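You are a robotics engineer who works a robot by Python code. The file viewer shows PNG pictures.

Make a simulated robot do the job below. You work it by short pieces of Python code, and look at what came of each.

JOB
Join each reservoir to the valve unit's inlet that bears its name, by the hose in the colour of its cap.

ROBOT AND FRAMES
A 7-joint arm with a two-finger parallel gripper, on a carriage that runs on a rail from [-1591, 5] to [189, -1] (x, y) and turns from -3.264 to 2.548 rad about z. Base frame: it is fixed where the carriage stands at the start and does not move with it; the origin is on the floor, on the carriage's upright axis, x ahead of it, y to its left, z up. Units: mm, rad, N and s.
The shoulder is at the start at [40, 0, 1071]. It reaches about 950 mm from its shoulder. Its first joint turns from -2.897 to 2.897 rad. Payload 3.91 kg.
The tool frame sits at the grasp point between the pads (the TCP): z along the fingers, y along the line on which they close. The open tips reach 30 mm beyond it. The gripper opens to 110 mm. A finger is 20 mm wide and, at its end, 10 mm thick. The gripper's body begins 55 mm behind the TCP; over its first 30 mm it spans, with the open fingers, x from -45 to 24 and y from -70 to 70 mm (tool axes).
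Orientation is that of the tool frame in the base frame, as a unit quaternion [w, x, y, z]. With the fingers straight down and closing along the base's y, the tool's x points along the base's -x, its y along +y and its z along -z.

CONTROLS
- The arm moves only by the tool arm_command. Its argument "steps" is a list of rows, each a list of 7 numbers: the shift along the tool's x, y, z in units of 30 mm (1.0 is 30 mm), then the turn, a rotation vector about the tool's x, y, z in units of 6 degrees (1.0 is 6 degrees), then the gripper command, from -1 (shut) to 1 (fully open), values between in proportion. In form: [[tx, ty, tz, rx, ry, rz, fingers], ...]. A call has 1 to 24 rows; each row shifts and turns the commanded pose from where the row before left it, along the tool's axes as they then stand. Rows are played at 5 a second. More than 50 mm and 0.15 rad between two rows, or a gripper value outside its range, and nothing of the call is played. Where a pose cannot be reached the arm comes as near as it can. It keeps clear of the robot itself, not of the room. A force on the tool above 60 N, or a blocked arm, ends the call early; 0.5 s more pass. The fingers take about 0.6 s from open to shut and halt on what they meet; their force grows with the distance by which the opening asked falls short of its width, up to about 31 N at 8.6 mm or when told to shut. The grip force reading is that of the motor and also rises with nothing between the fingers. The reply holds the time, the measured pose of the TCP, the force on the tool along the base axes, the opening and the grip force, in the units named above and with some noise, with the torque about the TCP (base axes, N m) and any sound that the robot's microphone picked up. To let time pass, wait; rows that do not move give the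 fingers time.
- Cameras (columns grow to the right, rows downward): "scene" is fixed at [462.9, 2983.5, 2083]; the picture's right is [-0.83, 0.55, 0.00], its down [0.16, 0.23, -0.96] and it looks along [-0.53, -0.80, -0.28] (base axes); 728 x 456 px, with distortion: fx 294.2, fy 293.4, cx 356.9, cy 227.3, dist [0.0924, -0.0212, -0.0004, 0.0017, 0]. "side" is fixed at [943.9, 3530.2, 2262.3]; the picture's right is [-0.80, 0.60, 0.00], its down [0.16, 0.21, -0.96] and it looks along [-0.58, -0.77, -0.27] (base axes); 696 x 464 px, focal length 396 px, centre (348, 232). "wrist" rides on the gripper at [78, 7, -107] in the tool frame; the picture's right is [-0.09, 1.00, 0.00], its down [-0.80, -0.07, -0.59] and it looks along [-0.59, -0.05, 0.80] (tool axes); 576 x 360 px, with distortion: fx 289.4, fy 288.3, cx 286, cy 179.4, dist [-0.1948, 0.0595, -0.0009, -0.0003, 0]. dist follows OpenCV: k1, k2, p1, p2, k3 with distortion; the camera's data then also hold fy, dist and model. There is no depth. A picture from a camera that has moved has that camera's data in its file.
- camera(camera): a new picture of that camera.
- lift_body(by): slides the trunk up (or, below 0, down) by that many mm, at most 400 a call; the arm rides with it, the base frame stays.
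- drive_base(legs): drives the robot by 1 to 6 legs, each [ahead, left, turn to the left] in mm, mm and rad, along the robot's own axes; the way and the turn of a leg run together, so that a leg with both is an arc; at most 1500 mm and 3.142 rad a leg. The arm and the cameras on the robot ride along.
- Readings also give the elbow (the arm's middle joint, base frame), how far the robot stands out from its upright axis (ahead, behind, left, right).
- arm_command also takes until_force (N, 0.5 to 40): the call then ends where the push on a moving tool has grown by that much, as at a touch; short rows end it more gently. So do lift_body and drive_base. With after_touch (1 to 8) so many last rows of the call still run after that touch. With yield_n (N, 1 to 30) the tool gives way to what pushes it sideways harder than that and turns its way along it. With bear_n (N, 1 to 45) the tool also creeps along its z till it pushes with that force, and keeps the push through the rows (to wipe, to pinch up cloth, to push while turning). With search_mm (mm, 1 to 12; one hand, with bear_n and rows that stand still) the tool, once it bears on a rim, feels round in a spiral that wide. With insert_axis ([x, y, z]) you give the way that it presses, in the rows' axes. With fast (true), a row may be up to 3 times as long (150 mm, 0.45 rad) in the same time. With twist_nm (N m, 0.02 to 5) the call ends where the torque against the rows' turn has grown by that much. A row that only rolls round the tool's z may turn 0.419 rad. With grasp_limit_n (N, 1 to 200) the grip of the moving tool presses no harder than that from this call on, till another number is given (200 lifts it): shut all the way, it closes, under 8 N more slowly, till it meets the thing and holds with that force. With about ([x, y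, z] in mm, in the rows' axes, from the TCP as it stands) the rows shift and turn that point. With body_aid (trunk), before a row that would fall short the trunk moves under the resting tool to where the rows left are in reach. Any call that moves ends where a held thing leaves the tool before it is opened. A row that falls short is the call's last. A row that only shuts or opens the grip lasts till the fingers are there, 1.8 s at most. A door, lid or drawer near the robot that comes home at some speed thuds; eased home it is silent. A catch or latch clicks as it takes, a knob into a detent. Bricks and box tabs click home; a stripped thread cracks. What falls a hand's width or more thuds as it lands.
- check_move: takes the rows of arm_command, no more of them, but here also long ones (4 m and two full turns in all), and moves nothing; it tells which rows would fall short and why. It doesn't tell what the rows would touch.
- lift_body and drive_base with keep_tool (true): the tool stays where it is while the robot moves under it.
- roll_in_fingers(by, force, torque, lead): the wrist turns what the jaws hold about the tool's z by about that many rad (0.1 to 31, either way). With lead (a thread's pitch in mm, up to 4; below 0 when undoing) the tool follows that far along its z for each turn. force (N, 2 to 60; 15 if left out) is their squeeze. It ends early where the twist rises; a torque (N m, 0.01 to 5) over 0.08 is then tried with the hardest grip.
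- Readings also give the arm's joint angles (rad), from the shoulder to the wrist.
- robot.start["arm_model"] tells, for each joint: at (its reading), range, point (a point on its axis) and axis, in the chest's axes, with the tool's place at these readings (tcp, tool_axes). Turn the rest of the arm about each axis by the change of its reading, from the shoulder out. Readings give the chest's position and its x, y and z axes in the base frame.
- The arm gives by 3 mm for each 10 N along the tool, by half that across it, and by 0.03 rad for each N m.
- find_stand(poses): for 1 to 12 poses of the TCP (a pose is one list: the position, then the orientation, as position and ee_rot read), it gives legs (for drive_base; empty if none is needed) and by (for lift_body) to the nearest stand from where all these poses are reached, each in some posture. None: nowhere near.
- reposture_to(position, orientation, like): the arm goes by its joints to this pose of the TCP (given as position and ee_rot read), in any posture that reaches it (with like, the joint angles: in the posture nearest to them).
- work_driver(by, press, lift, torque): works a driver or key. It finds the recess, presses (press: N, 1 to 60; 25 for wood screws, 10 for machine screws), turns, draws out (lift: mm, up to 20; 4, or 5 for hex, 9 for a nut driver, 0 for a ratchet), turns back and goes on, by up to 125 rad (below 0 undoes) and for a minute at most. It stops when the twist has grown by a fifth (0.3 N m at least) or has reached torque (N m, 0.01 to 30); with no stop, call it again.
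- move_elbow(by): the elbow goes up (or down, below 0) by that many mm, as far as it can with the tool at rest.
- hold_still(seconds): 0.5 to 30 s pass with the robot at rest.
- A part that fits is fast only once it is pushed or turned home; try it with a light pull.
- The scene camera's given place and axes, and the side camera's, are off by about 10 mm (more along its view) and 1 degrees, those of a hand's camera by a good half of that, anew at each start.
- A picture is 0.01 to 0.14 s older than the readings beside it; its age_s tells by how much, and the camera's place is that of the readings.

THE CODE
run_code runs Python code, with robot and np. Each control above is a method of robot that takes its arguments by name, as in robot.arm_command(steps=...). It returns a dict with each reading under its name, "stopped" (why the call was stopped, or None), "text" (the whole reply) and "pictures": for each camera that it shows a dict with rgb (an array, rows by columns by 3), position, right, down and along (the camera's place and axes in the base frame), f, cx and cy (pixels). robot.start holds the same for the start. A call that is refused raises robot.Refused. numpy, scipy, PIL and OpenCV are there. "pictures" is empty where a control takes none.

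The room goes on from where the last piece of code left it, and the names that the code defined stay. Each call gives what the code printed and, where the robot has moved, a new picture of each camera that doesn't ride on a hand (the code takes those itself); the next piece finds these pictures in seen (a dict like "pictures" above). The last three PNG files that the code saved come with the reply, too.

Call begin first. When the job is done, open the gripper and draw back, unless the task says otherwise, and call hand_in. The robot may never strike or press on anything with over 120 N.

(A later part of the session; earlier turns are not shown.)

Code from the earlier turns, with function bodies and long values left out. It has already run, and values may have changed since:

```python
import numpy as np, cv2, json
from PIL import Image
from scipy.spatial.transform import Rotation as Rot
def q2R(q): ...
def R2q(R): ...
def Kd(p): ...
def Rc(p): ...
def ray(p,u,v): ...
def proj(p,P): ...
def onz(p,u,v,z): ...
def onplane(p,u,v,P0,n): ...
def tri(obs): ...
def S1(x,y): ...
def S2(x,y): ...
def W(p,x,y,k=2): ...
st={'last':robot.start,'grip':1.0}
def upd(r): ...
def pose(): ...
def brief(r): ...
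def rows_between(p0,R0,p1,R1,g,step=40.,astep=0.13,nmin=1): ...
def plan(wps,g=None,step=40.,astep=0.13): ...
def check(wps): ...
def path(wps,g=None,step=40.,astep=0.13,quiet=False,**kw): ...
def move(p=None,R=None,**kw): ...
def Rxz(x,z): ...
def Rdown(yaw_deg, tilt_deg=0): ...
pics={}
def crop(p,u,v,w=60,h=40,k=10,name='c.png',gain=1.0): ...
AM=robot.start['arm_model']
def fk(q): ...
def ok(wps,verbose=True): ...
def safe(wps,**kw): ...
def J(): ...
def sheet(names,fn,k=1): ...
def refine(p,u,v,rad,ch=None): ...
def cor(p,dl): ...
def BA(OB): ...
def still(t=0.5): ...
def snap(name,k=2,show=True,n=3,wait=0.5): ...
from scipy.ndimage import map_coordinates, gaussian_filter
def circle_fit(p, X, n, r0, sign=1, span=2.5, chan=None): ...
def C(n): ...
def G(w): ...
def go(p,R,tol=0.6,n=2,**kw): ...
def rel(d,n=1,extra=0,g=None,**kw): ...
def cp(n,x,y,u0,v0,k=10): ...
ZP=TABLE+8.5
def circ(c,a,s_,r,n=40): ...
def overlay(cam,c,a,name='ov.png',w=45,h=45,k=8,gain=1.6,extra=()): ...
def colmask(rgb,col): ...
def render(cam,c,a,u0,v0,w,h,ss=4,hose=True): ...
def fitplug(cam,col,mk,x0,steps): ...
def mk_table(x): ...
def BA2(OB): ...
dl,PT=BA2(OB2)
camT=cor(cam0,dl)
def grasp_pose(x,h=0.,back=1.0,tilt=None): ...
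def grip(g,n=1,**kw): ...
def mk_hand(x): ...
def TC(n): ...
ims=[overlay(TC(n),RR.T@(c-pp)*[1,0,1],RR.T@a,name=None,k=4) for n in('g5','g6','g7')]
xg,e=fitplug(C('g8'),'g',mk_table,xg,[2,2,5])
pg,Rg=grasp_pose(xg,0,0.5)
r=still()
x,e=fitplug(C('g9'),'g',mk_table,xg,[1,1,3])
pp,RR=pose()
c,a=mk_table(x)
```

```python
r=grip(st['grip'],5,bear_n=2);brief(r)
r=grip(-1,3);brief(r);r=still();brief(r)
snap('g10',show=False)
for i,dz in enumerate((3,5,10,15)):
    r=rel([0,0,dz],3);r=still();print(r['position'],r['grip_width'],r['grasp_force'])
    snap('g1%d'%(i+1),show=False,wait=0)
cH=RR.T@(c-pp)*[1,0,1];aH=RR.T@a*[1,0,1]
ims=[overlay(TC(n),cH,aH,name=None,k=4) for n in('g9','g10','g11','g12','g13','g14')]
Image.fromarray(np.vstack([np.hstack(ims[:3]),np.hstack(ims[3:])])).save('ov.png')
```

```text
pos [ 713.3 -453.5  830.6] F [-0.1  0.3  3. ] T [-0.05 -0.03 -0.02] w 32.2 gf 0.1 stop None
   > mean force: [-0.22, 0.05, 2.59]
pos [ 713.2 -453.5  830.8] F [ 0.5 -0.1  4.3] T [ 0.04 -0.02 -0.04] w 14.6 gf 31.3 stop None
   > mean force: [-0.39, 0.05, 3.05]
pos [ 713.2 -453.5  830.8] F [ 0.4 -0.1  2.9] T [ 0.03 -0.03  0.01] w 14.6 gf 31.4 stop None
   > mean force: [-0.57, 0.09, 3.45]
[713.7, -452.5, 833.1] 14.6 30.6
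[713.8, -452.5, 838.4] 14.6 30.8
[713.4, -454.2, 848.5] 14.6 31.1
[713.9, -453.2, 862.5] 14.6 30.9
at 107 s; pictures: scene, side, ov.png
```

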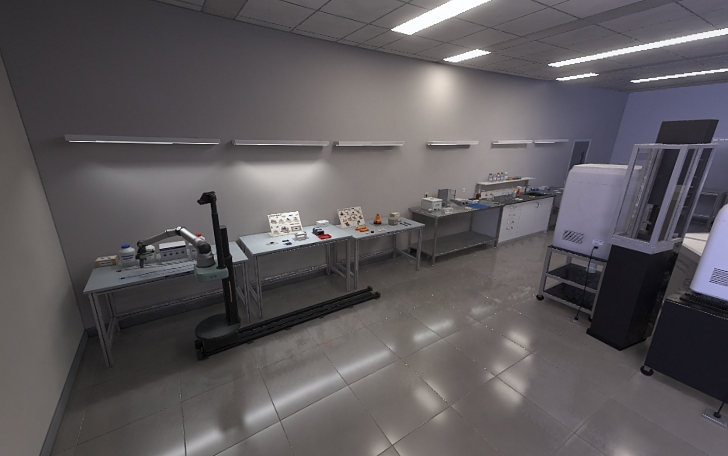

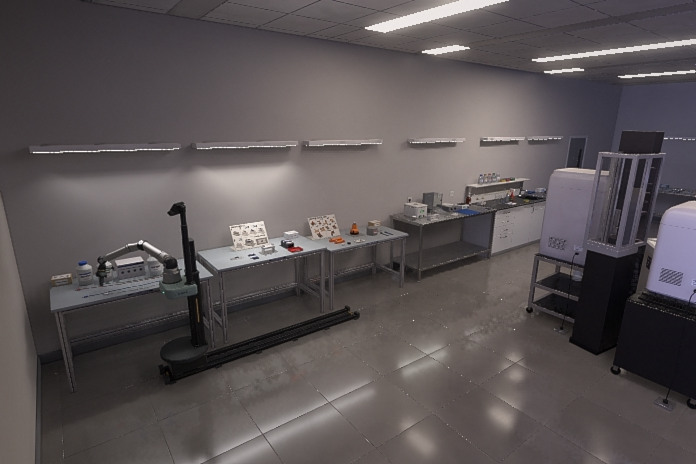

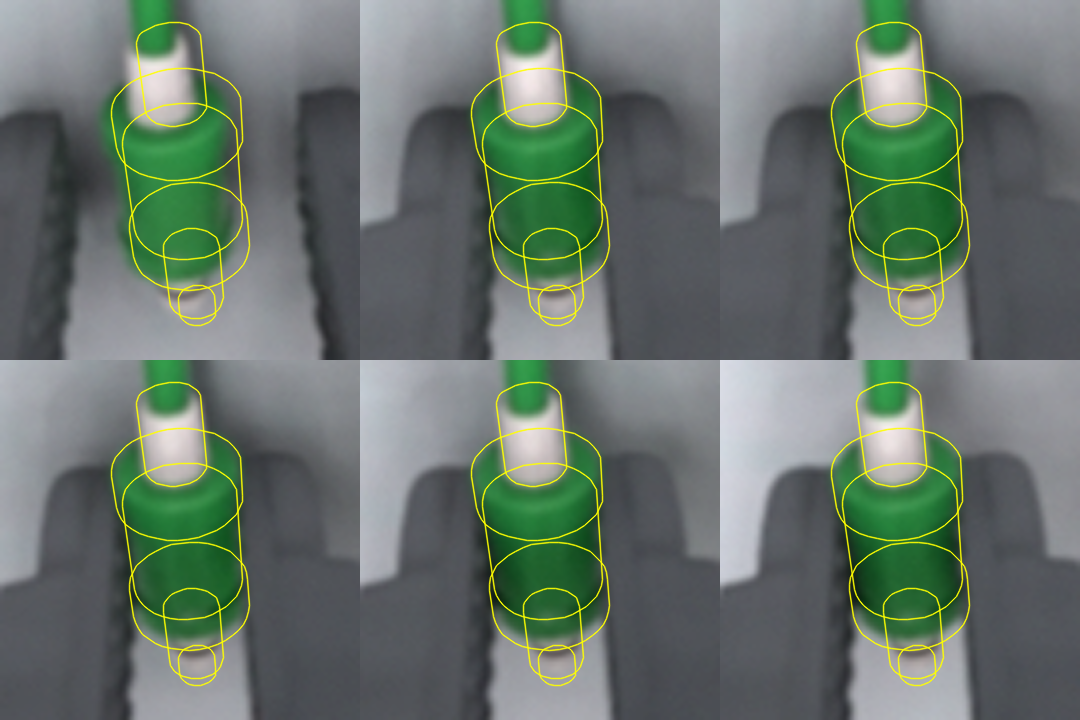

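```python
cH=np.array([0.8,-0.4,22.6]);aH=np.array([-np.cos(np.radians(10)),0,np.sin(np.radians(10))])
def tip_world(): 
    pp,RR=pose();return pp+RR@(cH+27*aH)
def tcp_for(tip,R): return np.array(tip)-R@(cH+27*aH)
Ri=Rdown(90,10)
safe([([700,-460,905],Rdown(185,10)),([600,-480,910],Rdown(130,10)),(tcp_for(PT['iS']+[0,45,0],Ri),Ri)],step=20,astep=0.08)
snap('g15');J()
for n,us in (('a4',(200,250,300)),('a3',(260,330)),('a1',(250,300,350)),('g15',(200,))):
    cam=C(n)
    for x_ in (400,450):
        zs=np.arange(925,960,1.);uv=proj(cam,[[x_,-590.4,z] for z in zs])
        print(n,x_,[(int(z),int(v)) for z,v in zip(zs,map_coordinates(cam['rgb'][...,0].astype(float),[uv[:,1],uv[:,0]],order=1))][8::2])
```

```text
pos [ 526.8 -516.4  891.8] F [ 0.4 -0.2  0.1] T [ 0.    0.   -0.01] w 14.6 gf 30.9 stop None
q [1.395, 0.843, 0.585, 1.595, -0.77, 0.791, 1.115] elbow [293.3, -299.7, 1300.8] chest [178.3, -1.5, 1073.0]
a4 400 [(933, 12), (935, 16), (937, 20), (939, 22), (941, 23), (943, 20), (945, 77), (947, 185), (949, 195), (951, 115), (953, 111), (955, 100), (957, 44), (959, 33)]
a4 450 [(933, 90), (935, 90), (937, 83), (939, 36), (941, 20), (943, 22), (945, 82), (947, 179), (949, 192), (951, 115), (953, 107), (955, 102), (957, 50), (959, 34)]
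a3 400 [(933, 16), (935, 15), (937, 16), (939, 15), (941, 16), (943, 23), (945, 64), (947, 89), (949, 39), (951, 35), (953, 35), (955, 34), (957, 34), (959, 31)]
a3 450 [(933, 66), (935, 76), (937, 77), (939, 45), (941, 13), (943, 14), (945, 44), (947, 150), (949, 94), (951, 35), (953, 34), (955, 34), (957, 32), (959, 31)]
a1 400 [(933, 34), (935, 34), (937, 34), (939, 33), (941, 34), (943, 31), (945, 34), (947, 88), (949, 157), (951, 196), (953, 202), (955, 200), (957, 201), (959, 202)]
a1 450 [(933, 67), (935, 86), (937, 91), (939, 79), (941, 47), (943, 32), (945, 32), (947, 78), (949, 150), (951, 192), (953, 202), (955, 198), (957, 199), (959, 200)]
g15 400 [(933, 69), (935, 69), (937, 70), (939, 70), (941, 69), (943, 69), (945, 68), (947, 67), (949, 66), (951, 65), (953, 64), (955, 63), (957, 62), (959, 61)]
g15 450 [(933, 69), (935, 69), (937, 69), (939, 69), (941, 68), (943, 67), (945, 68), (947, 67), (949, 67), (951, 65), (953, 65), (955, 64), (957, 64), (959, 63)]
at 113 s; pictures: scene, side, g15.png
```

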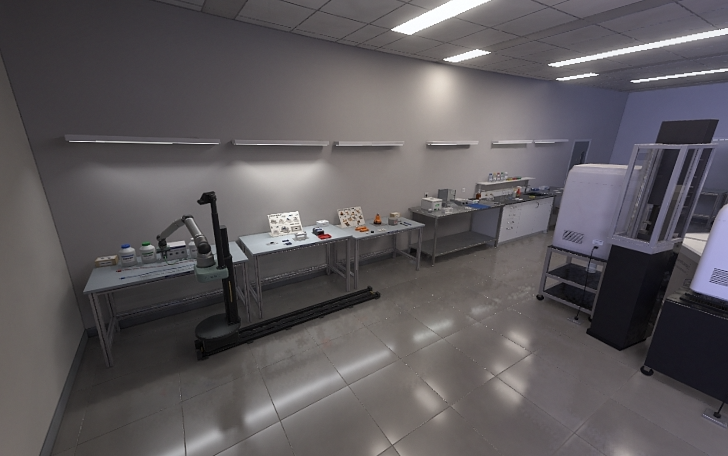

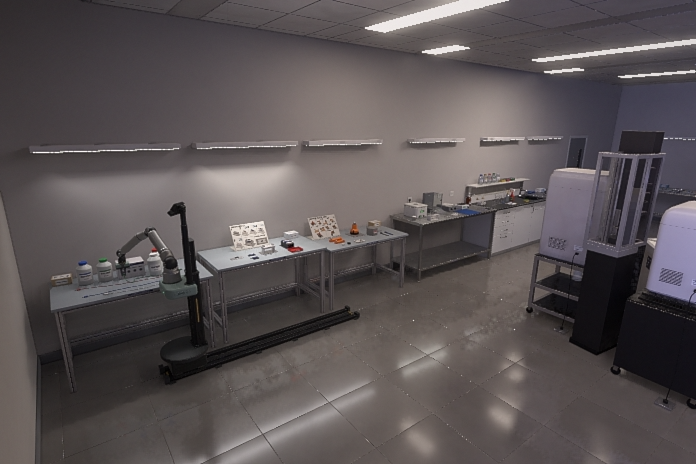

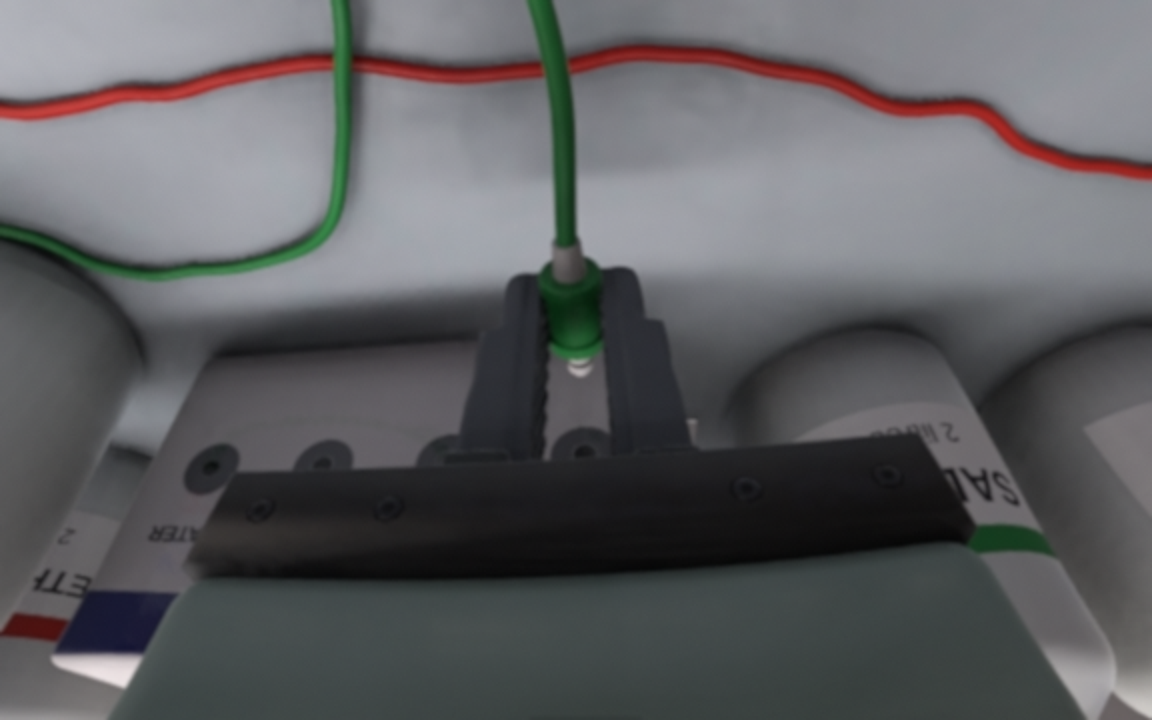

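```python
go(tcp_for(PT['iS']+[0,14,0],Ri),Ri,step=8,until_force=5)
snap('g16',show=False);print('tip',tip_world(),PT['iS'])
def ov2(n,hole,nrm,name='ov.png',k=10,gain=1.8):
    cam=C(n);p=pics[n]
    # plug drawn from the tool frame camera, hole from the world camera
    uv=proj(camT,cH+20*aH)[0];im,(u0,v0)=crop(p,uv[0],uv[1]-5,40,48,k,None,gain);raw=im.copy();im=im.copy()
    f=lambda cm,P_:((proj(cm,P_)-[u0,v0]+.5)*k-.5).round().astype(np.int32)
    for s0,r in ((-13,8.5),(13,8.5),(21,4.2),(-13,4.3)):
        cv2.polylines(im,[f(camT,circ(cH,aH,s0,r))],True,(255,255,0),1,cv2.LINE_AA)
    cv2.polylines(im,[cv2.convexHull(f(camT,np.vstack([circ(cH,aH,23+4*np.sin(t),4*np.cos(t)) for t in np.linspace(0,1.5,6)])))],True,(0,255,255),1,cv2.LINE_AA)
    if hole is not None:
        for r in (4.3,12.8): cv2.polylines(im,[f(cam,circ(np.array(hole),np.array(nrm,float),0,r))],True,(255,0,255),1,cv2.LINE_AA)
    Image.fromarray(im).save(name);print('crop origin',u0,v0)
ov2('g16',PT['iS'],[0,1,0])
```

```text
tip [ 524.731 -576.222  868.419] [ 524.369 -590.846  870.125]
crop origin 248 126
at 117 s; pictures: scene, side, ov.png
```

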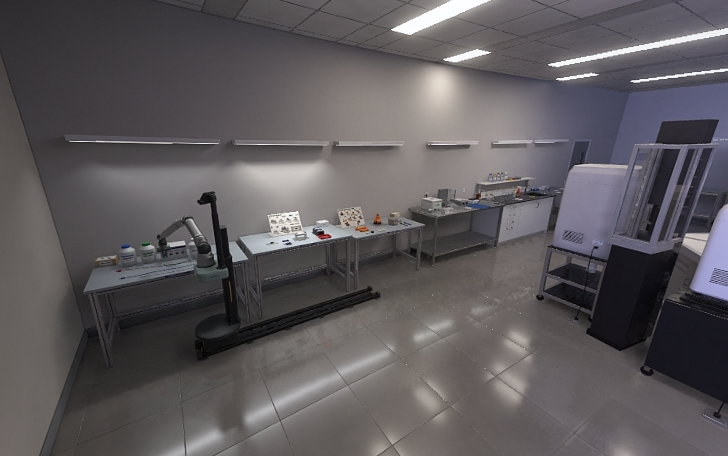

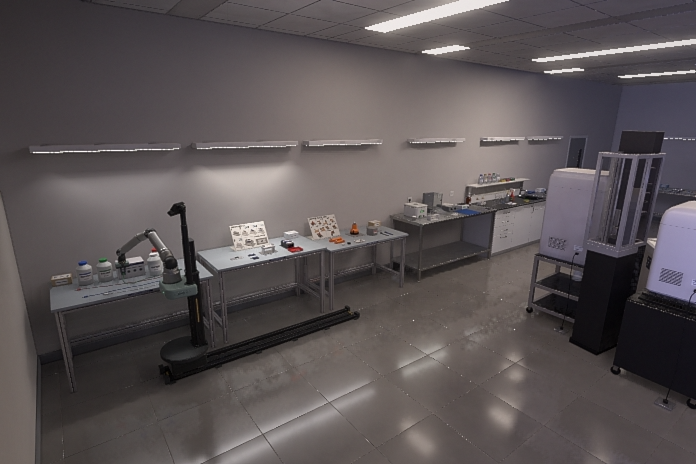

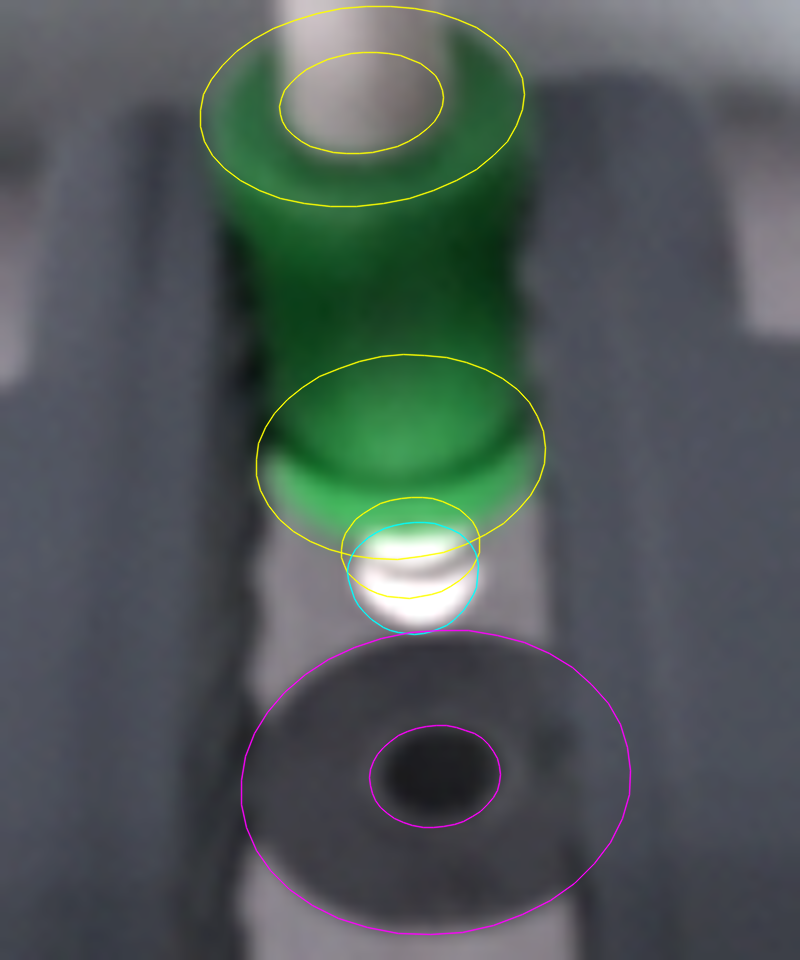

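```python
cH=np.array([1.0,-0.2,22.9])
def align(hole,nrm,stand,tol=0.7,n=3):
    nrm=np.array(nrm,float)
    for i in range(n):
        d=np.array(hole)+nrm*stand-tip_world();lat=d-nrm*(d@nrm)
        if np.linalg.norm(lat)<tol and abs(d@nrm)<2.5: break
        rel(d*(1 if i==0 else 0.7),n=max(1,int(np.linalg.norm(d)/4)),until_force=6);still()
    print('tip-hole',tip_world()-hole)
align(PT['iS'],[0,1,0],4)
r=rel([0,-20,0],n=14,until_force=6);brief(r);r=still();brief(r);print('tip-hole',tip_world()-PT['iS'])
snap('g17',show=False);ov2('g17',PT['iS'],[0,1,0],k=8)
```

```text
tip-hole [-0.837  4.868 -0.535]
pos [ 524.5 -569.3  892.8] F [ 3.3 -0.3  1.6] T [-0.13 -0.08  0.08] w 14.6 gf 30.6 stop stopped in row 12: the force on the tool changed by as much as was asked; the commanded pose now lies on the row's line, as far along as the tool got
pos [ 524.4 -569.3  892.8] F [ 4.2 -1.2  1.9] T [-0.11 -0.12  0.09] w 14.6 gf 31.2 stop None
   > mean force: [2.84, -1.25, 1.72]
tip-hole [ 0.167 -8.631  0.196]
crop origin 249 125
at 125 s; pictures: scene, side, ov.png
```

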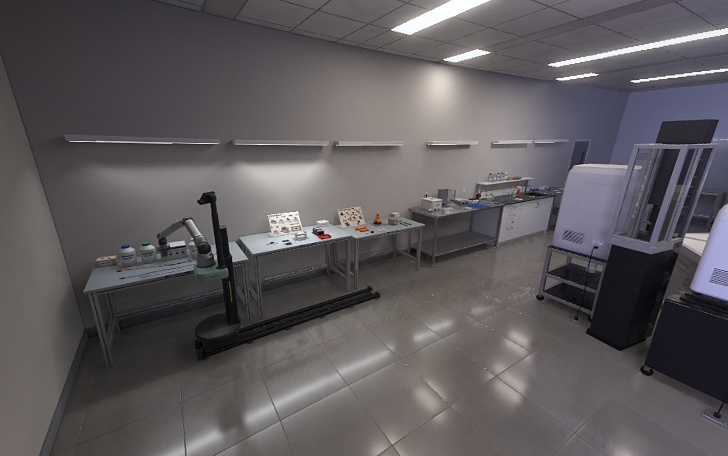

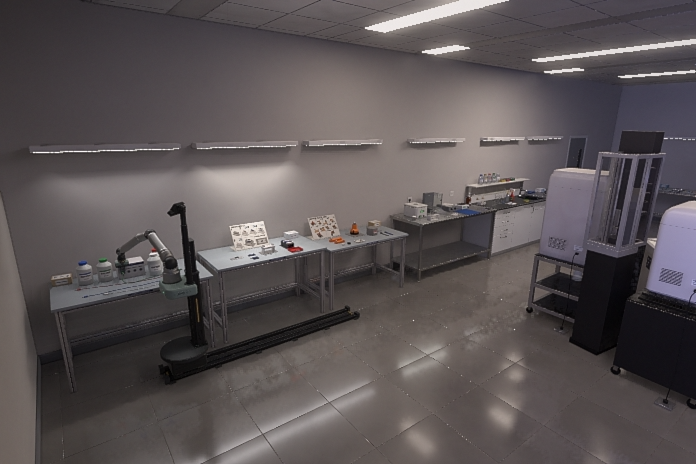

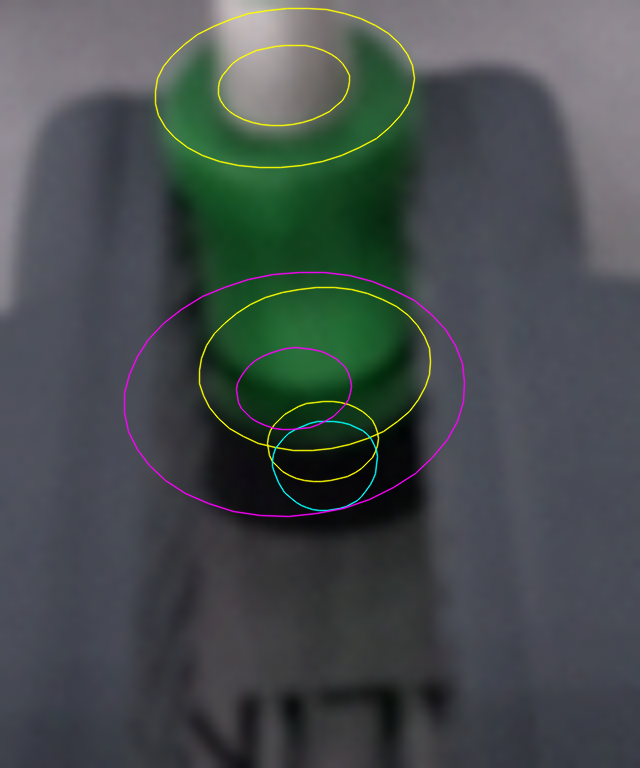

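```python
def press(N,rows=10,**kw):
    r=upd(robot.arm_command(steps=[[0,0,0,0,0,0,-1]]*rows,bear_n=N,insert_axis=[float(v) for v in aH],**kw));return r
r=press(15,12,yield_n=3);print(r['text']);print('tip-hole',tip_world()-PT['iS'])
snap('g18',show=False);ov2('g18',PT['iS'],[0,1,0],k=8)
```

```text
clock: 127.5
position: [525.6, -576.1, 893.8]
ee_rot: [0.052, 0.708, 0.702, -0.054]
wrist_force: [0.1, 15.1, 3.6]
mean force: [0.75, 11.06, 2.89]
ft_torque: [0.12, -0.01, 0.05]
grip_width: 14.6
grasp_force: 30.8
joint angles: [1.396, 0.96, 0.579, 1.342, -0.709, 0.913, 0.953]
elbow: [294.0, -323.7, 1262.3]
joints allow a turn about the tool's z of: [2.967, -4.189]
trunk travel left (down, up): [-516.0, 74.0]
robot x, y, heading: [177.0, -4.6, -0.004]
stands out: [407.0, 1980.0, 224.0, 611.0]
chest position: [178.6, -0.4, 1071.5]
chest axes: [[1.0, -0.0014, 0.0001], [0.0014, 1.0, -0.0011], [-0.0001, 0.0011, 1.0]]
heard: snap
tip-hole [  0.724 -14.677   0.224]
crop origin 249 125
at 128 s; pictures: scene, side, ov.png
```

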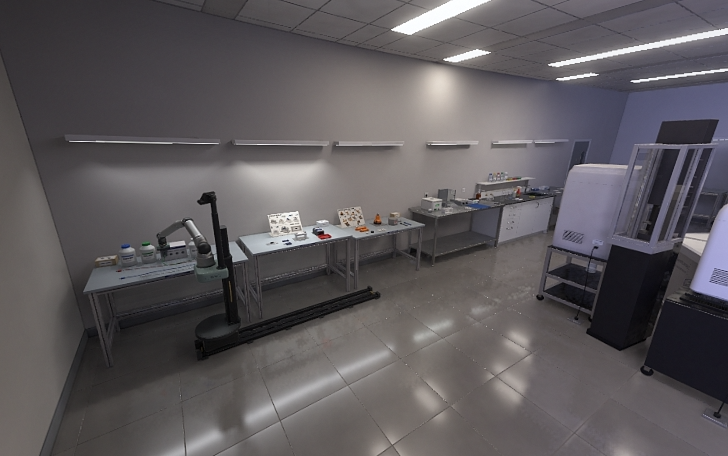

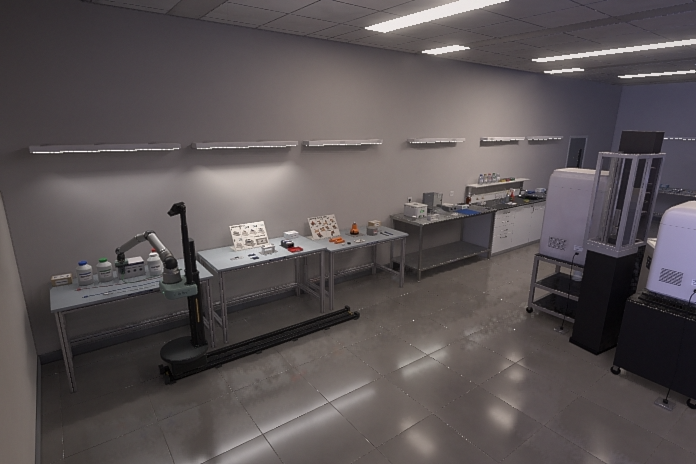

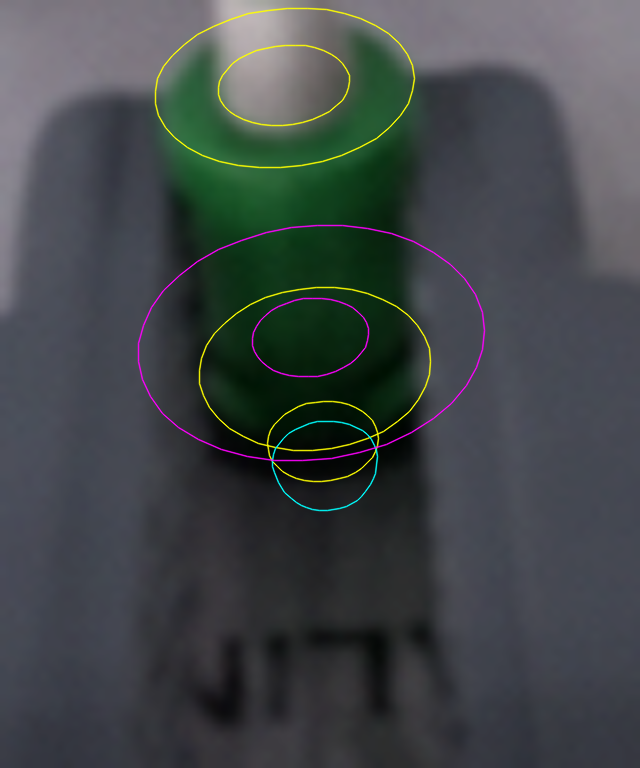

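```python
def meanF(r):
    return np.array(r.get('mean force',r['wrist_force']),float)
def pulltest(hole,nrm,N=4.,maxsteps=10):
    nrm=np.array(nrm,float);log=[]
    for i in range(maxsteps):
        f=meanF(still())@nrm;d=(tip_world()-hole)@nrm;log.append((round(float(f),1),round(float(d),1)))
        if f<-N or d>-9: break
        r=rel(nrm*(1.5 if f>4 else 0.8),n=2)
        if 'heard' in r['text']: print([l for l in r['text'].split('\n') if 'heard' in l])
    print('pull (force, depth):',log);return f<-N and d<-11
print(pulltest(PT['iS'],[0,1,0]));brief(st['last'])
```

```text
pull (force, depth): [(14.3, -14.7), (9.1, -14.7), (9.9, -14.7), (6.5, -14.7), (3.5, -14.6), (-0.1, -14.6), (-2.9, -14.7), (-6.4, -14.6)]
True
pos [ 525.4 -575.7  893.4] F [ 5.5 -7.  -0.4] T [-0.23 -0.13  0.09] w 14.6 gf 30.2 stop None
   > mean force: [5.78, -6.37, -0.31]
at 136 s; pictures: scene, side
```

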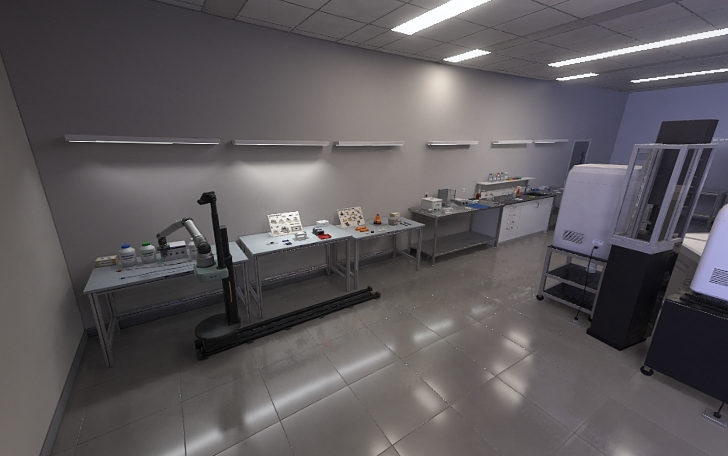

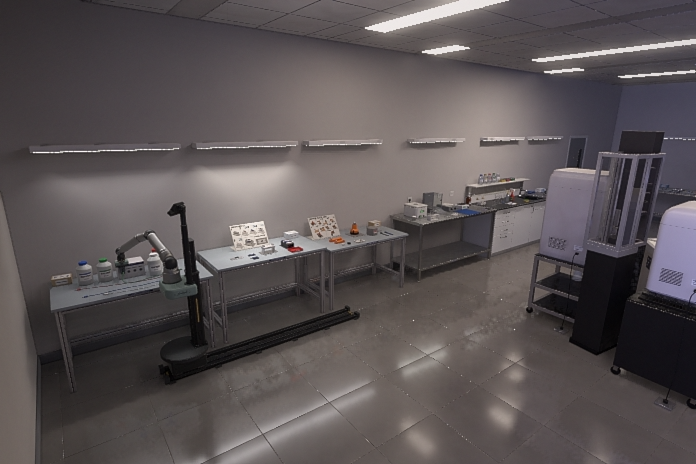

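```python
def release(nrm,w=32,back=45):
    rel(-np.array(nrm,float)*1.2,n=1);grip(G(w),3);brief(still())
    pp,RR=pose();r=rel(-RR[:,2]*back+np.array(nrm)*6,n=4,until_force=8);brief(r)
release([0,1,0])
safe([([520,-510,960],Rdown(90,15))]);snap('g19')
safe([([450,-400,1100],Rdown(90,0)),([400,-400,1200],Rdown(90,-15))],g=1);snap('g20')
```

```text
pos [ 525.6 -575.7  893.4] F [0.  0.6 0.1] T [-0.05  0.01  0.  ] w 31.6 gf 0.0 stop None
   > mean force: [-0.19, 0.0, 0.29]
pos [ 525.1 -560.9  937.8] F [-0.9 -0.4  0.5] T [-0.01  0.01  0.  ] w 31.6 gf 0.1 stop None
pos [ 520.6 -511.7  959.7] F [-0.2  0.4 -1.7] T [ 0.01  0.04 -0.03] w 31.6 gf 0.1 stop None
pos [ 395.5 -403.5 1202.2] F [-0.6  0.2  0.2] T [-0.01 -0.03  0.01] w 109.6 gf 0.0 stop None
at 144 s; pictures: scene, side, g19.png, g20.png
```

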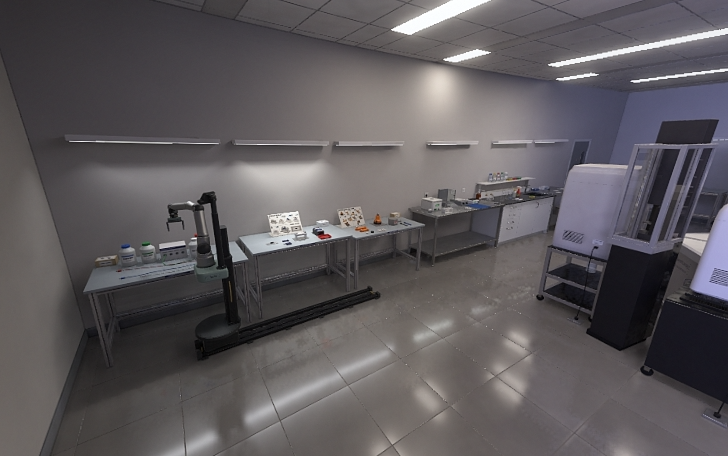

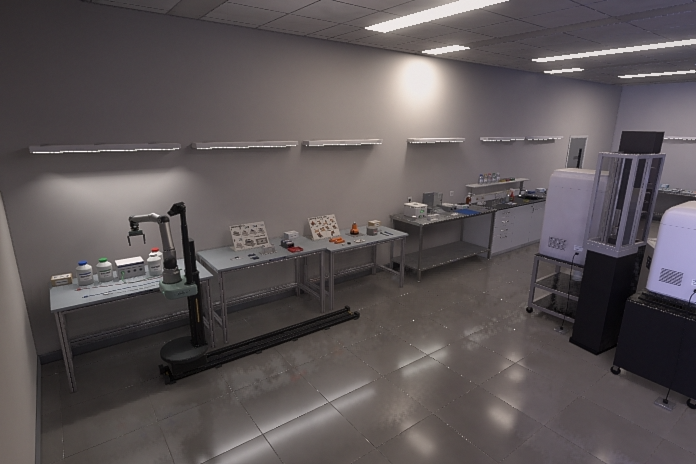

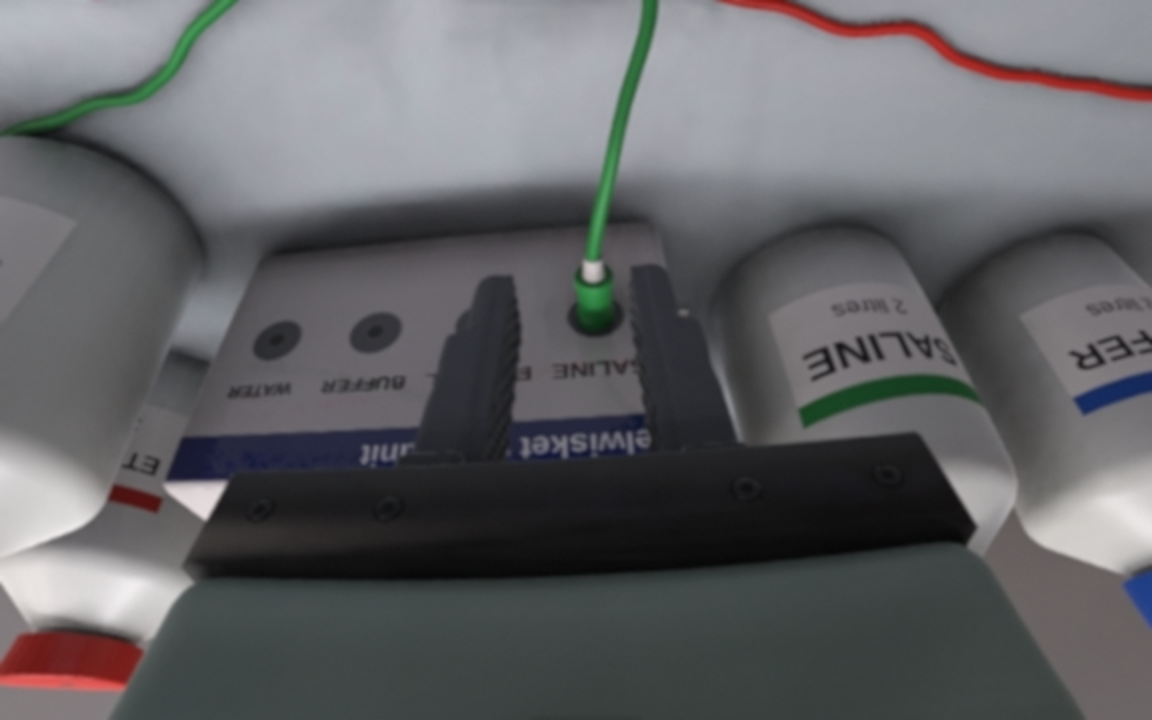

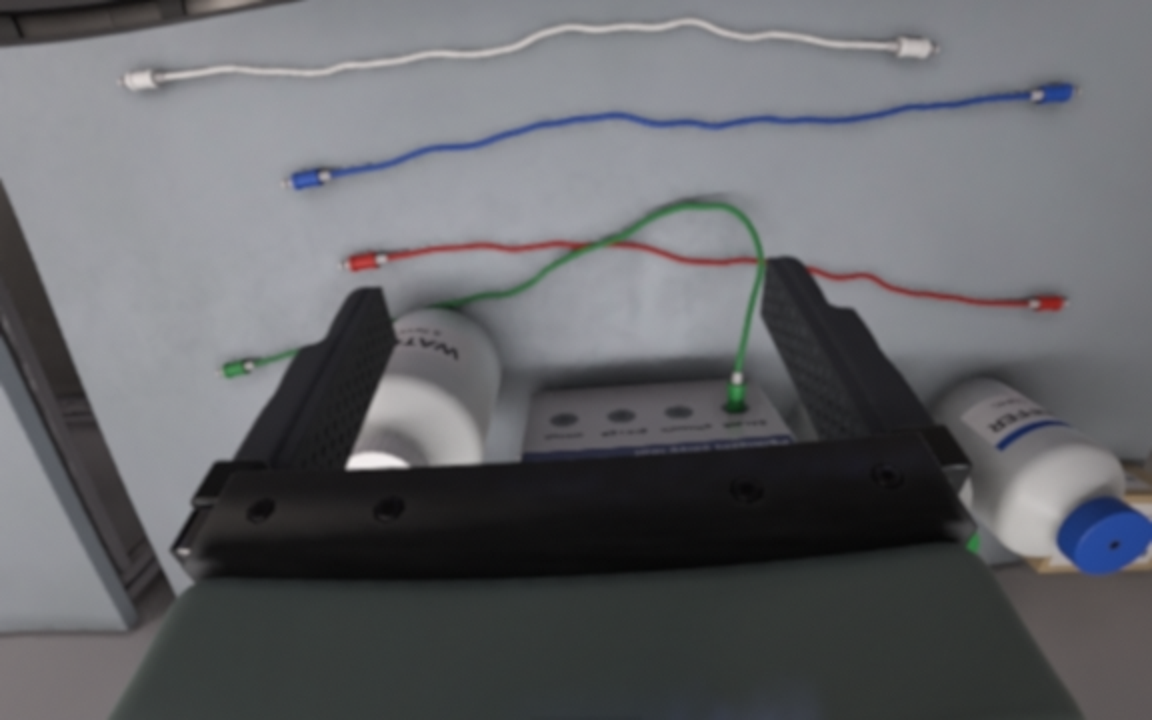

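```python
def est(n,pb,pt,k=2):
    A=onz(*W(C(n),*pb,k),ZP);B=onz(*W(C(n),*pt,k),ZP);return A,B
print(est('g20',(251,366),(219,372)),onz(*W(C('g20'),235,369),ZP))
xg=np.array([18.,-540,200])
safe([([200,-420,1150],Rdown(70,0)),([30,-500,1050],Rdown(60,0)),([15,-545,890],Rdown(60,0))],g=G(32));snap('h1');J()
xg,e=fitplug(C('h1'),'g',mk_table,xg,[4,4,8]);print(xg,e)
overlay(C('h1'),*mk_table(xg),k=6);
```

```text
(array([  40.768, -538.75 ,  808.3  ]), array([  -0.465, -542.762,  808.3  ])) [  20.394 -540.738  808.3  ]
pos [  13.6 -541.1  889.9] F [ 0.3  0.5 -0.1] T [-0.04  0.01 -0.02] w 32.1 gf 0.1 stop None
q [2.203, 0.81, 0.398, 1.566, -0.389, 0.843, 0.44] elbow [53.3, -251.2, 1309.5] chest [179.4, -0.6, 1071.2]
[  20.289 -541.019  188.454] 0.03395984296818473
at 148 s; pictures: scene, side, h1.png, ov.png
```

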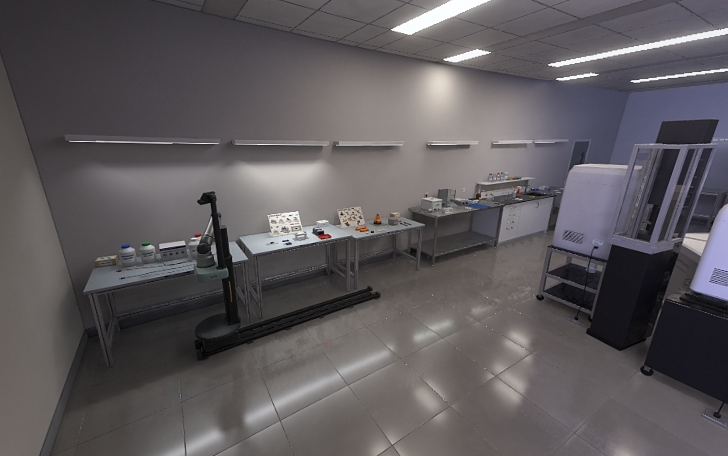

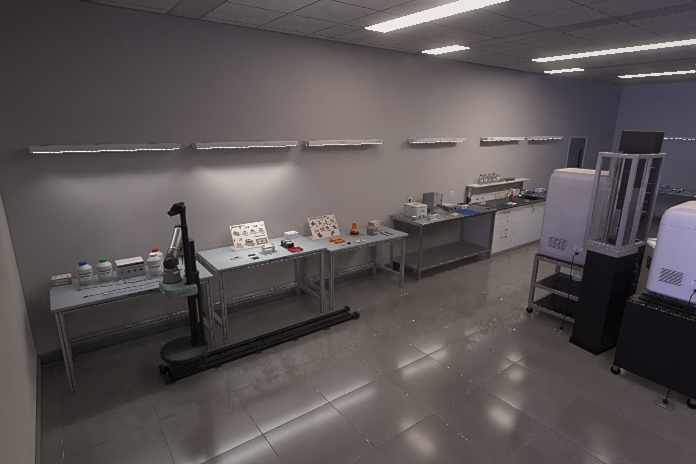

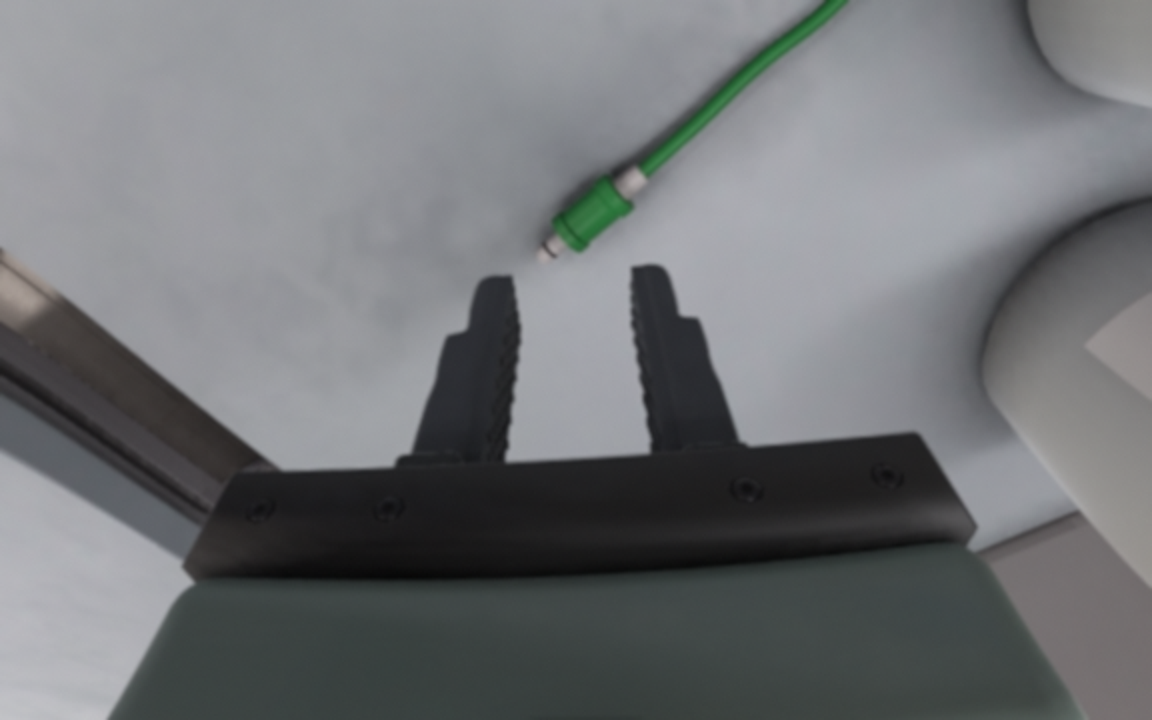

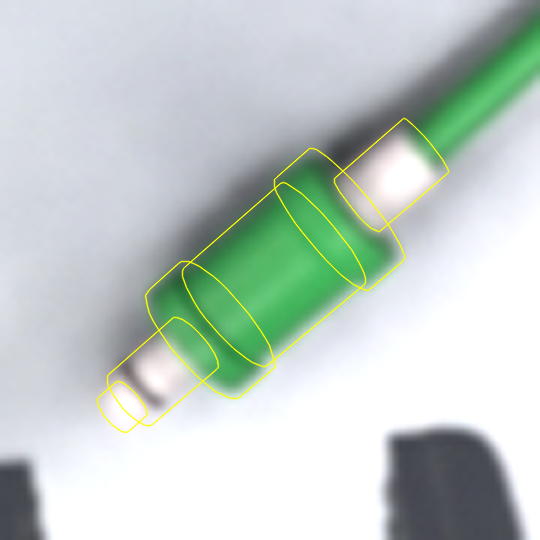

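```python
def seat(x,col,tag,back=1.3,fit=None):
    fit=fit or (lambda cam,x,s_: fitplug(cam,col,mk_table,x,s_))
    go(*grasp_pose(x,20,back),n=1);snap(tag+'a',show=False)
    x,e=fit(C(tag+'a'),x,[2,2,5]);print('hover fit',x,round(e,3))
    for it in range(3):
        pg,Rg=grasp_pose(x,0,back)
        path([(pg+[0,0,3],Rg)],step=6,until_force=4,quiet=True);still()
        r=grip(st['grip'],7,bear_n=3);brief(r)
        snap(tag+'b',show=False)
        x,e=fit(C(tag+'b'),x,[1,1,3]);pp,RR=pose();c,a=mk_table(x);ct=RR.T@(c-pp);at=RR.T@a
        print('fit',x,round(e,3),'in tool',ct,at,'corner z',(pp+RR@[10,0,30])[2])
        if -2.2<ct[0]<0.9 and abs(ct[1])<3.2 and abs(at[1])<0.1: break
        rel([0,0,4]);still()
    overlay(C(tag+'b'),c,a,k=5)
    return x,ct,at
def lift_plug(tag,ct,at):
    r=grip(-1,3);r=still();brief(r);snap(tag+'c',show=False,wait=0)
    rel([0,0,8],4);r=rel([0,0,25],4);r=still();brief(r);snap(tag+'d',show=False,wait=0)
    global cH,aH
    cH=ct*[1,0,1]+[0.4,-0.1,0.4];aH=at*[1,0,1];aH/=np.linalg.norm(aH)
    ov2(tag+'d',None,None,k=7)
    assert r['grip_width']>13
xg,ct,at=seat(xg,'g','h2')
```

```text
hover fit [  21.961 -541.778  188.273] 0.045
pos [  26.5 -541.9  830.7] F [ 1.  -1.   2.5] T [ 0.02  0.   -0.02] w 31.8 gf 0.1 stop None
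   > mean force: [0.44, 0.0, 1.65]
fit [  22.422 -542.658  188.42 ] 0.05 in tool [-0.135  0.142 22.762] [-0.985  0.002  0.172] corner z 799.4277860222952
at 155 s; pictures: scene, side, ov.png
```

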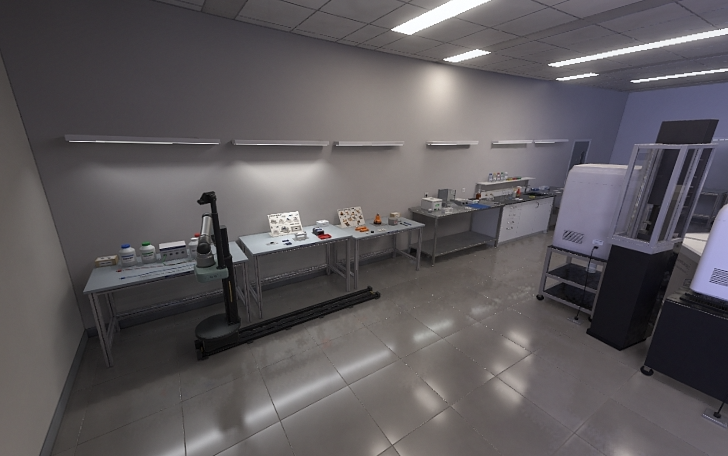

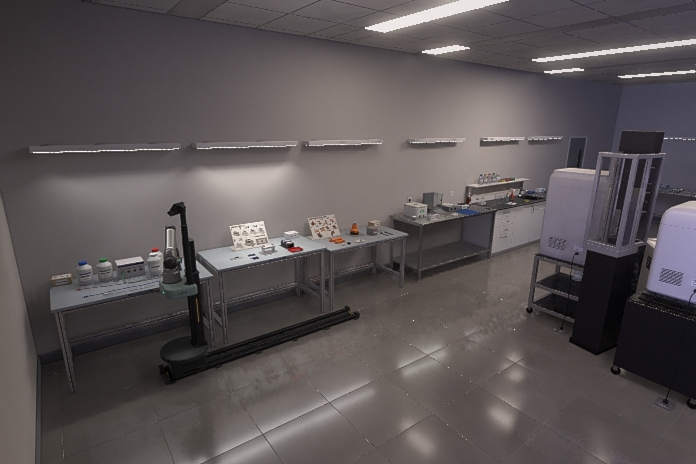

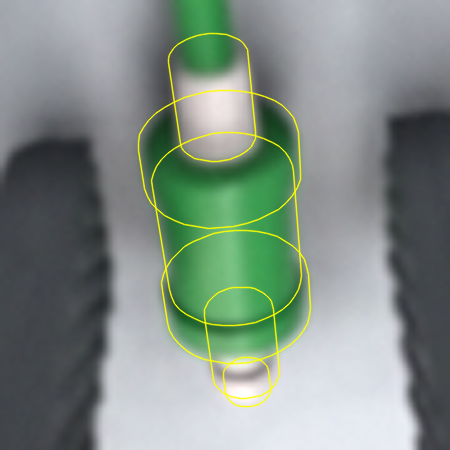

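```python
lift_plug('h2',ct,at)
Rc_=Rdown(-60,-80)
wps=[([40,-440,980],Rdown(0,0)),([200,-390,1060],Rdown(-35,-35)),([470,-430,1090],Rdown(-55,-70)),([620,-540,1090],Rc_)]
safe(wps,step=25,astep=0.08);J();snap('h3')
```

```text
pos [  26.4 -541.6  830.7] F [0.7 1.3 2.1] T [ 0.05 -0.01 -0.04] w 15.1 gf 31.3 stop None
   > mean force: [0.33, 0.68, 2.68]
pos [  26.8 -540.6  862. ] F [ 3.7  0.6 -2.7] T [ 0.02 -0.1   0.01] w 15.1 gf 31.1 stop None
   > mean force: [3.59, 0.79, -0.47]
crop origin 249 126
pos [ 622.3 -543.3 1090.8] F [ 0.1  0.  -0.6] T [-0.01 -0.01 -0.01] w 15.1 gf 31.3 stop None
q [-0.044, 1.154, -1.396, 1.948, 2.862, 0.759, 1.312] elbow [567.9, -21.8, 1225.5] chest [178.4, -1.5, 1072.7]
at 172 s; pictures: scene, side, ov.png, h3.png
```

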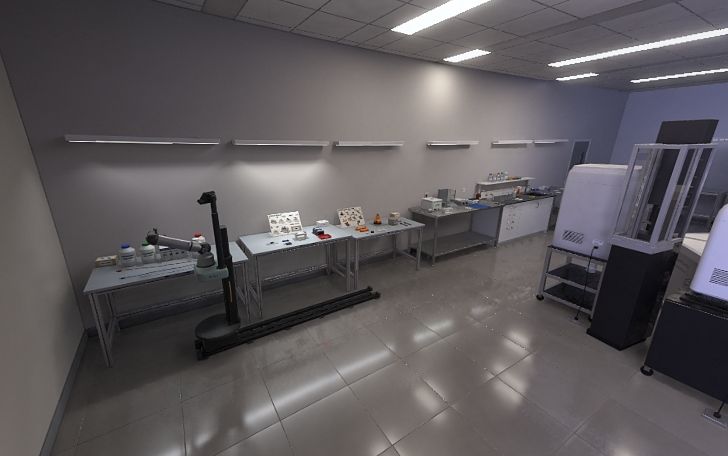

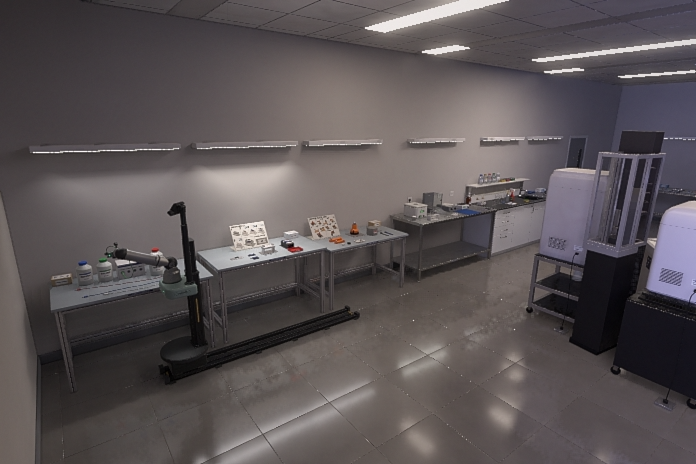

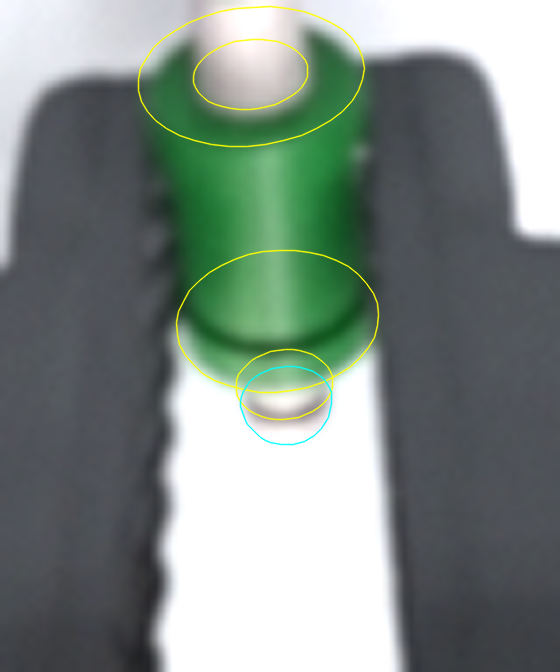

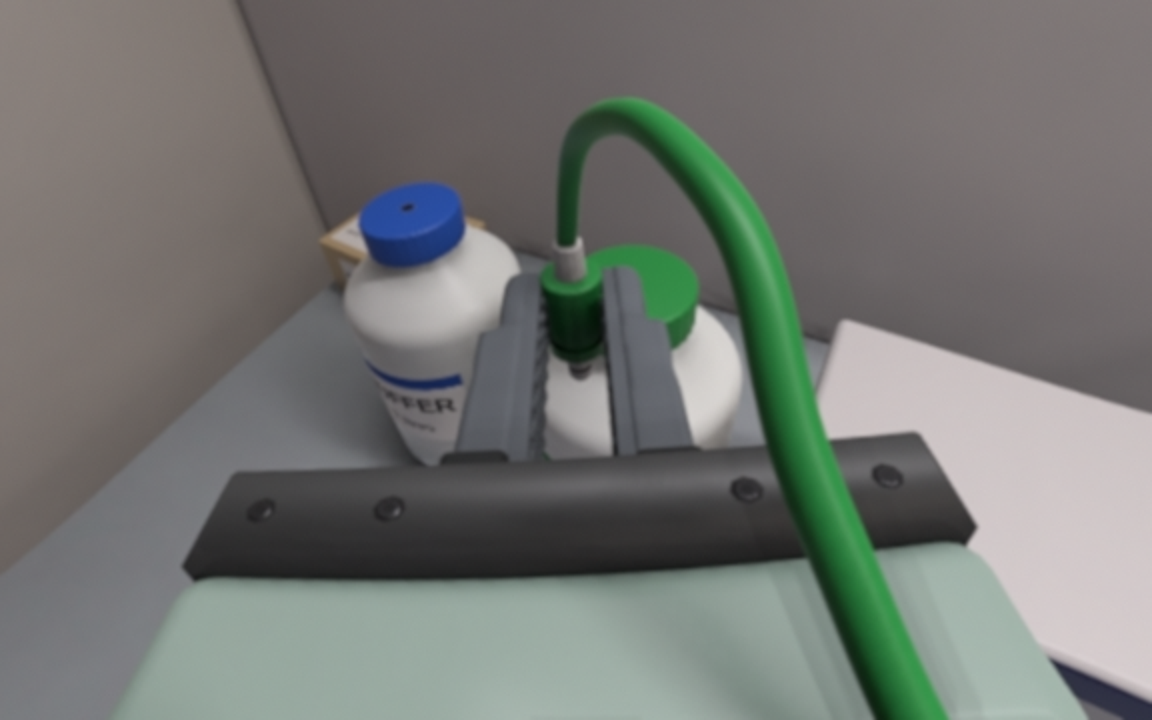

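```python
LO=np.array(AM['range'])[:,0];HI=np.array(AM['range'])[:,1]
def ik(p,R,q0,chest=None,fix=None,it=60):
    chest=np.array(st['last']['chest position'] if chest is None else chest);q=np.array(q0,float)
    for _ in range(it):
        P_,R_,pts,ax=fk(q);e=np.r_[(np.array(p)-chest-P_)/300,Rot.from_matrix(R@R_.T).as_rotvec()]
        if np.linalg.norm(e)<1e-5: break
        Jm=np.vstack([np.cross(ax,P_-pts).T/300,ax.T])
        if fix is not None: Jm[:,fix]=0
        dq=Jm.T@np.linalg.solve(Jm@Jm.T+1e-4*np.eye(6),e);q+=dq*min(1,0.3/np.abs(dq).max())
    return q,np.linalg.norm(e)
def selfmotion(p,R,q0,vals,chest=None):
    q=np.array(q0,float);ch=np.array(st['last']['chest position'] if chest is None else chest)
    for v in vals:
        q[2]=v;q,e=ik(p,R,q,chest,fix=2);print(np.round(q,2),round(e,4),(fk(q)[2][3]+ch).round(0),'OK' if ((q>LO)&(q<HI)).all() else 'lim')
q=st['last']['joint angles']
selfmotion(*pose(),q,np.arange(-1.4,1.0,0.3));print()
selfmotion(tcp_for(PT['cG']+[0,0,5],Rc_),Rc_,q,np.arange(-1.4,1.0,0.3))
Image.fromarray(np.hstack([cv2.resize(seen['scene']['rgb'][215:295,110:220],None,fx=6,fy=6,interpolation=cv2.INTER_CUBIC),cv2.resize(seen['side']['rgb'][225:305,70:180],None,fx=6,fy=6,interpolation=cv2.INTER_CUBIC)])).save('s1.png')
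```

```text
[-0.05  1.15 -1.4   1.95  2.86  0.76  1.32] 0.0 [ 570.  -23. 1221.] OK
[ 0.07  0.85 -1.1   1.95  3.02  0.69  0.82] 0.0 [ 512.  -57. 1310.] lim
[ 0.26  0.67 -0.8   1.95  3.16  0.68  0.45] 0.0 [ 460.  -94. 1354.] lim
[ 0.48  0.57 -0.5   1.95  3.27  0.69  0.18] 0.0 [ 417. -126. 1374.] lim
[ 0.72  0.53 -0.2   1.95  3.34  0.71 -0.03] 0.0 [ 381. -154. 1383.] lim
[ 0.96  0.52  0.1   1.95  3.4   0.74 -0.22] 0.0 [ 348. -181. 1384.] lim
[ 1.2   0.55  0.4   1.95  3.45  0.78 -0.41] 0.0 [ 314. -210. 1378.] lim
[ 1.43  0.63  0.7   1.95  3.5   0.83 -0.61] 0.0 [ 277. -243. 1363.] lim

[ 0.21  1.39 -1.4   1.57  2.89  0.69  1.52] 0.0 [ 578. -116. 1135.] lim
[ 0.29  1.14 -1.1   1.57  2.97  0.64  1.08] 0.0 [ 546. -136. 1215.] lim
[ 0.44  0.97 -0.8   1.57  3.07  0.61  0.69] 0.0 [ 504. -165. 1267.] lim
[ 0.62  0.86 -0.5   1.57  3.17  0.6   0.36] 0.0 [ 459. -196. 1296.] lim
[ 0.82  0.8  -0.2   1.57  3.25  0.61  0.07] 0.0 [ 417. -225. 1310.] lim
[ 1.03  0.8   0.1   1.57  3.31  0.64 -0.19] 0.0 [ 376. -254. 1312.] lim
[ 1.23  0.83  0.4   1.57  3.37  0.67 -0.45] 0.0 [ 334. -284. 1302.] lim
[ 1.42  0.92  0.7   1.57  3.41  0.71 -0.73] 0.0 [ 291. -314. 1279.] lim
at 172 s; pictures: s1.png
```

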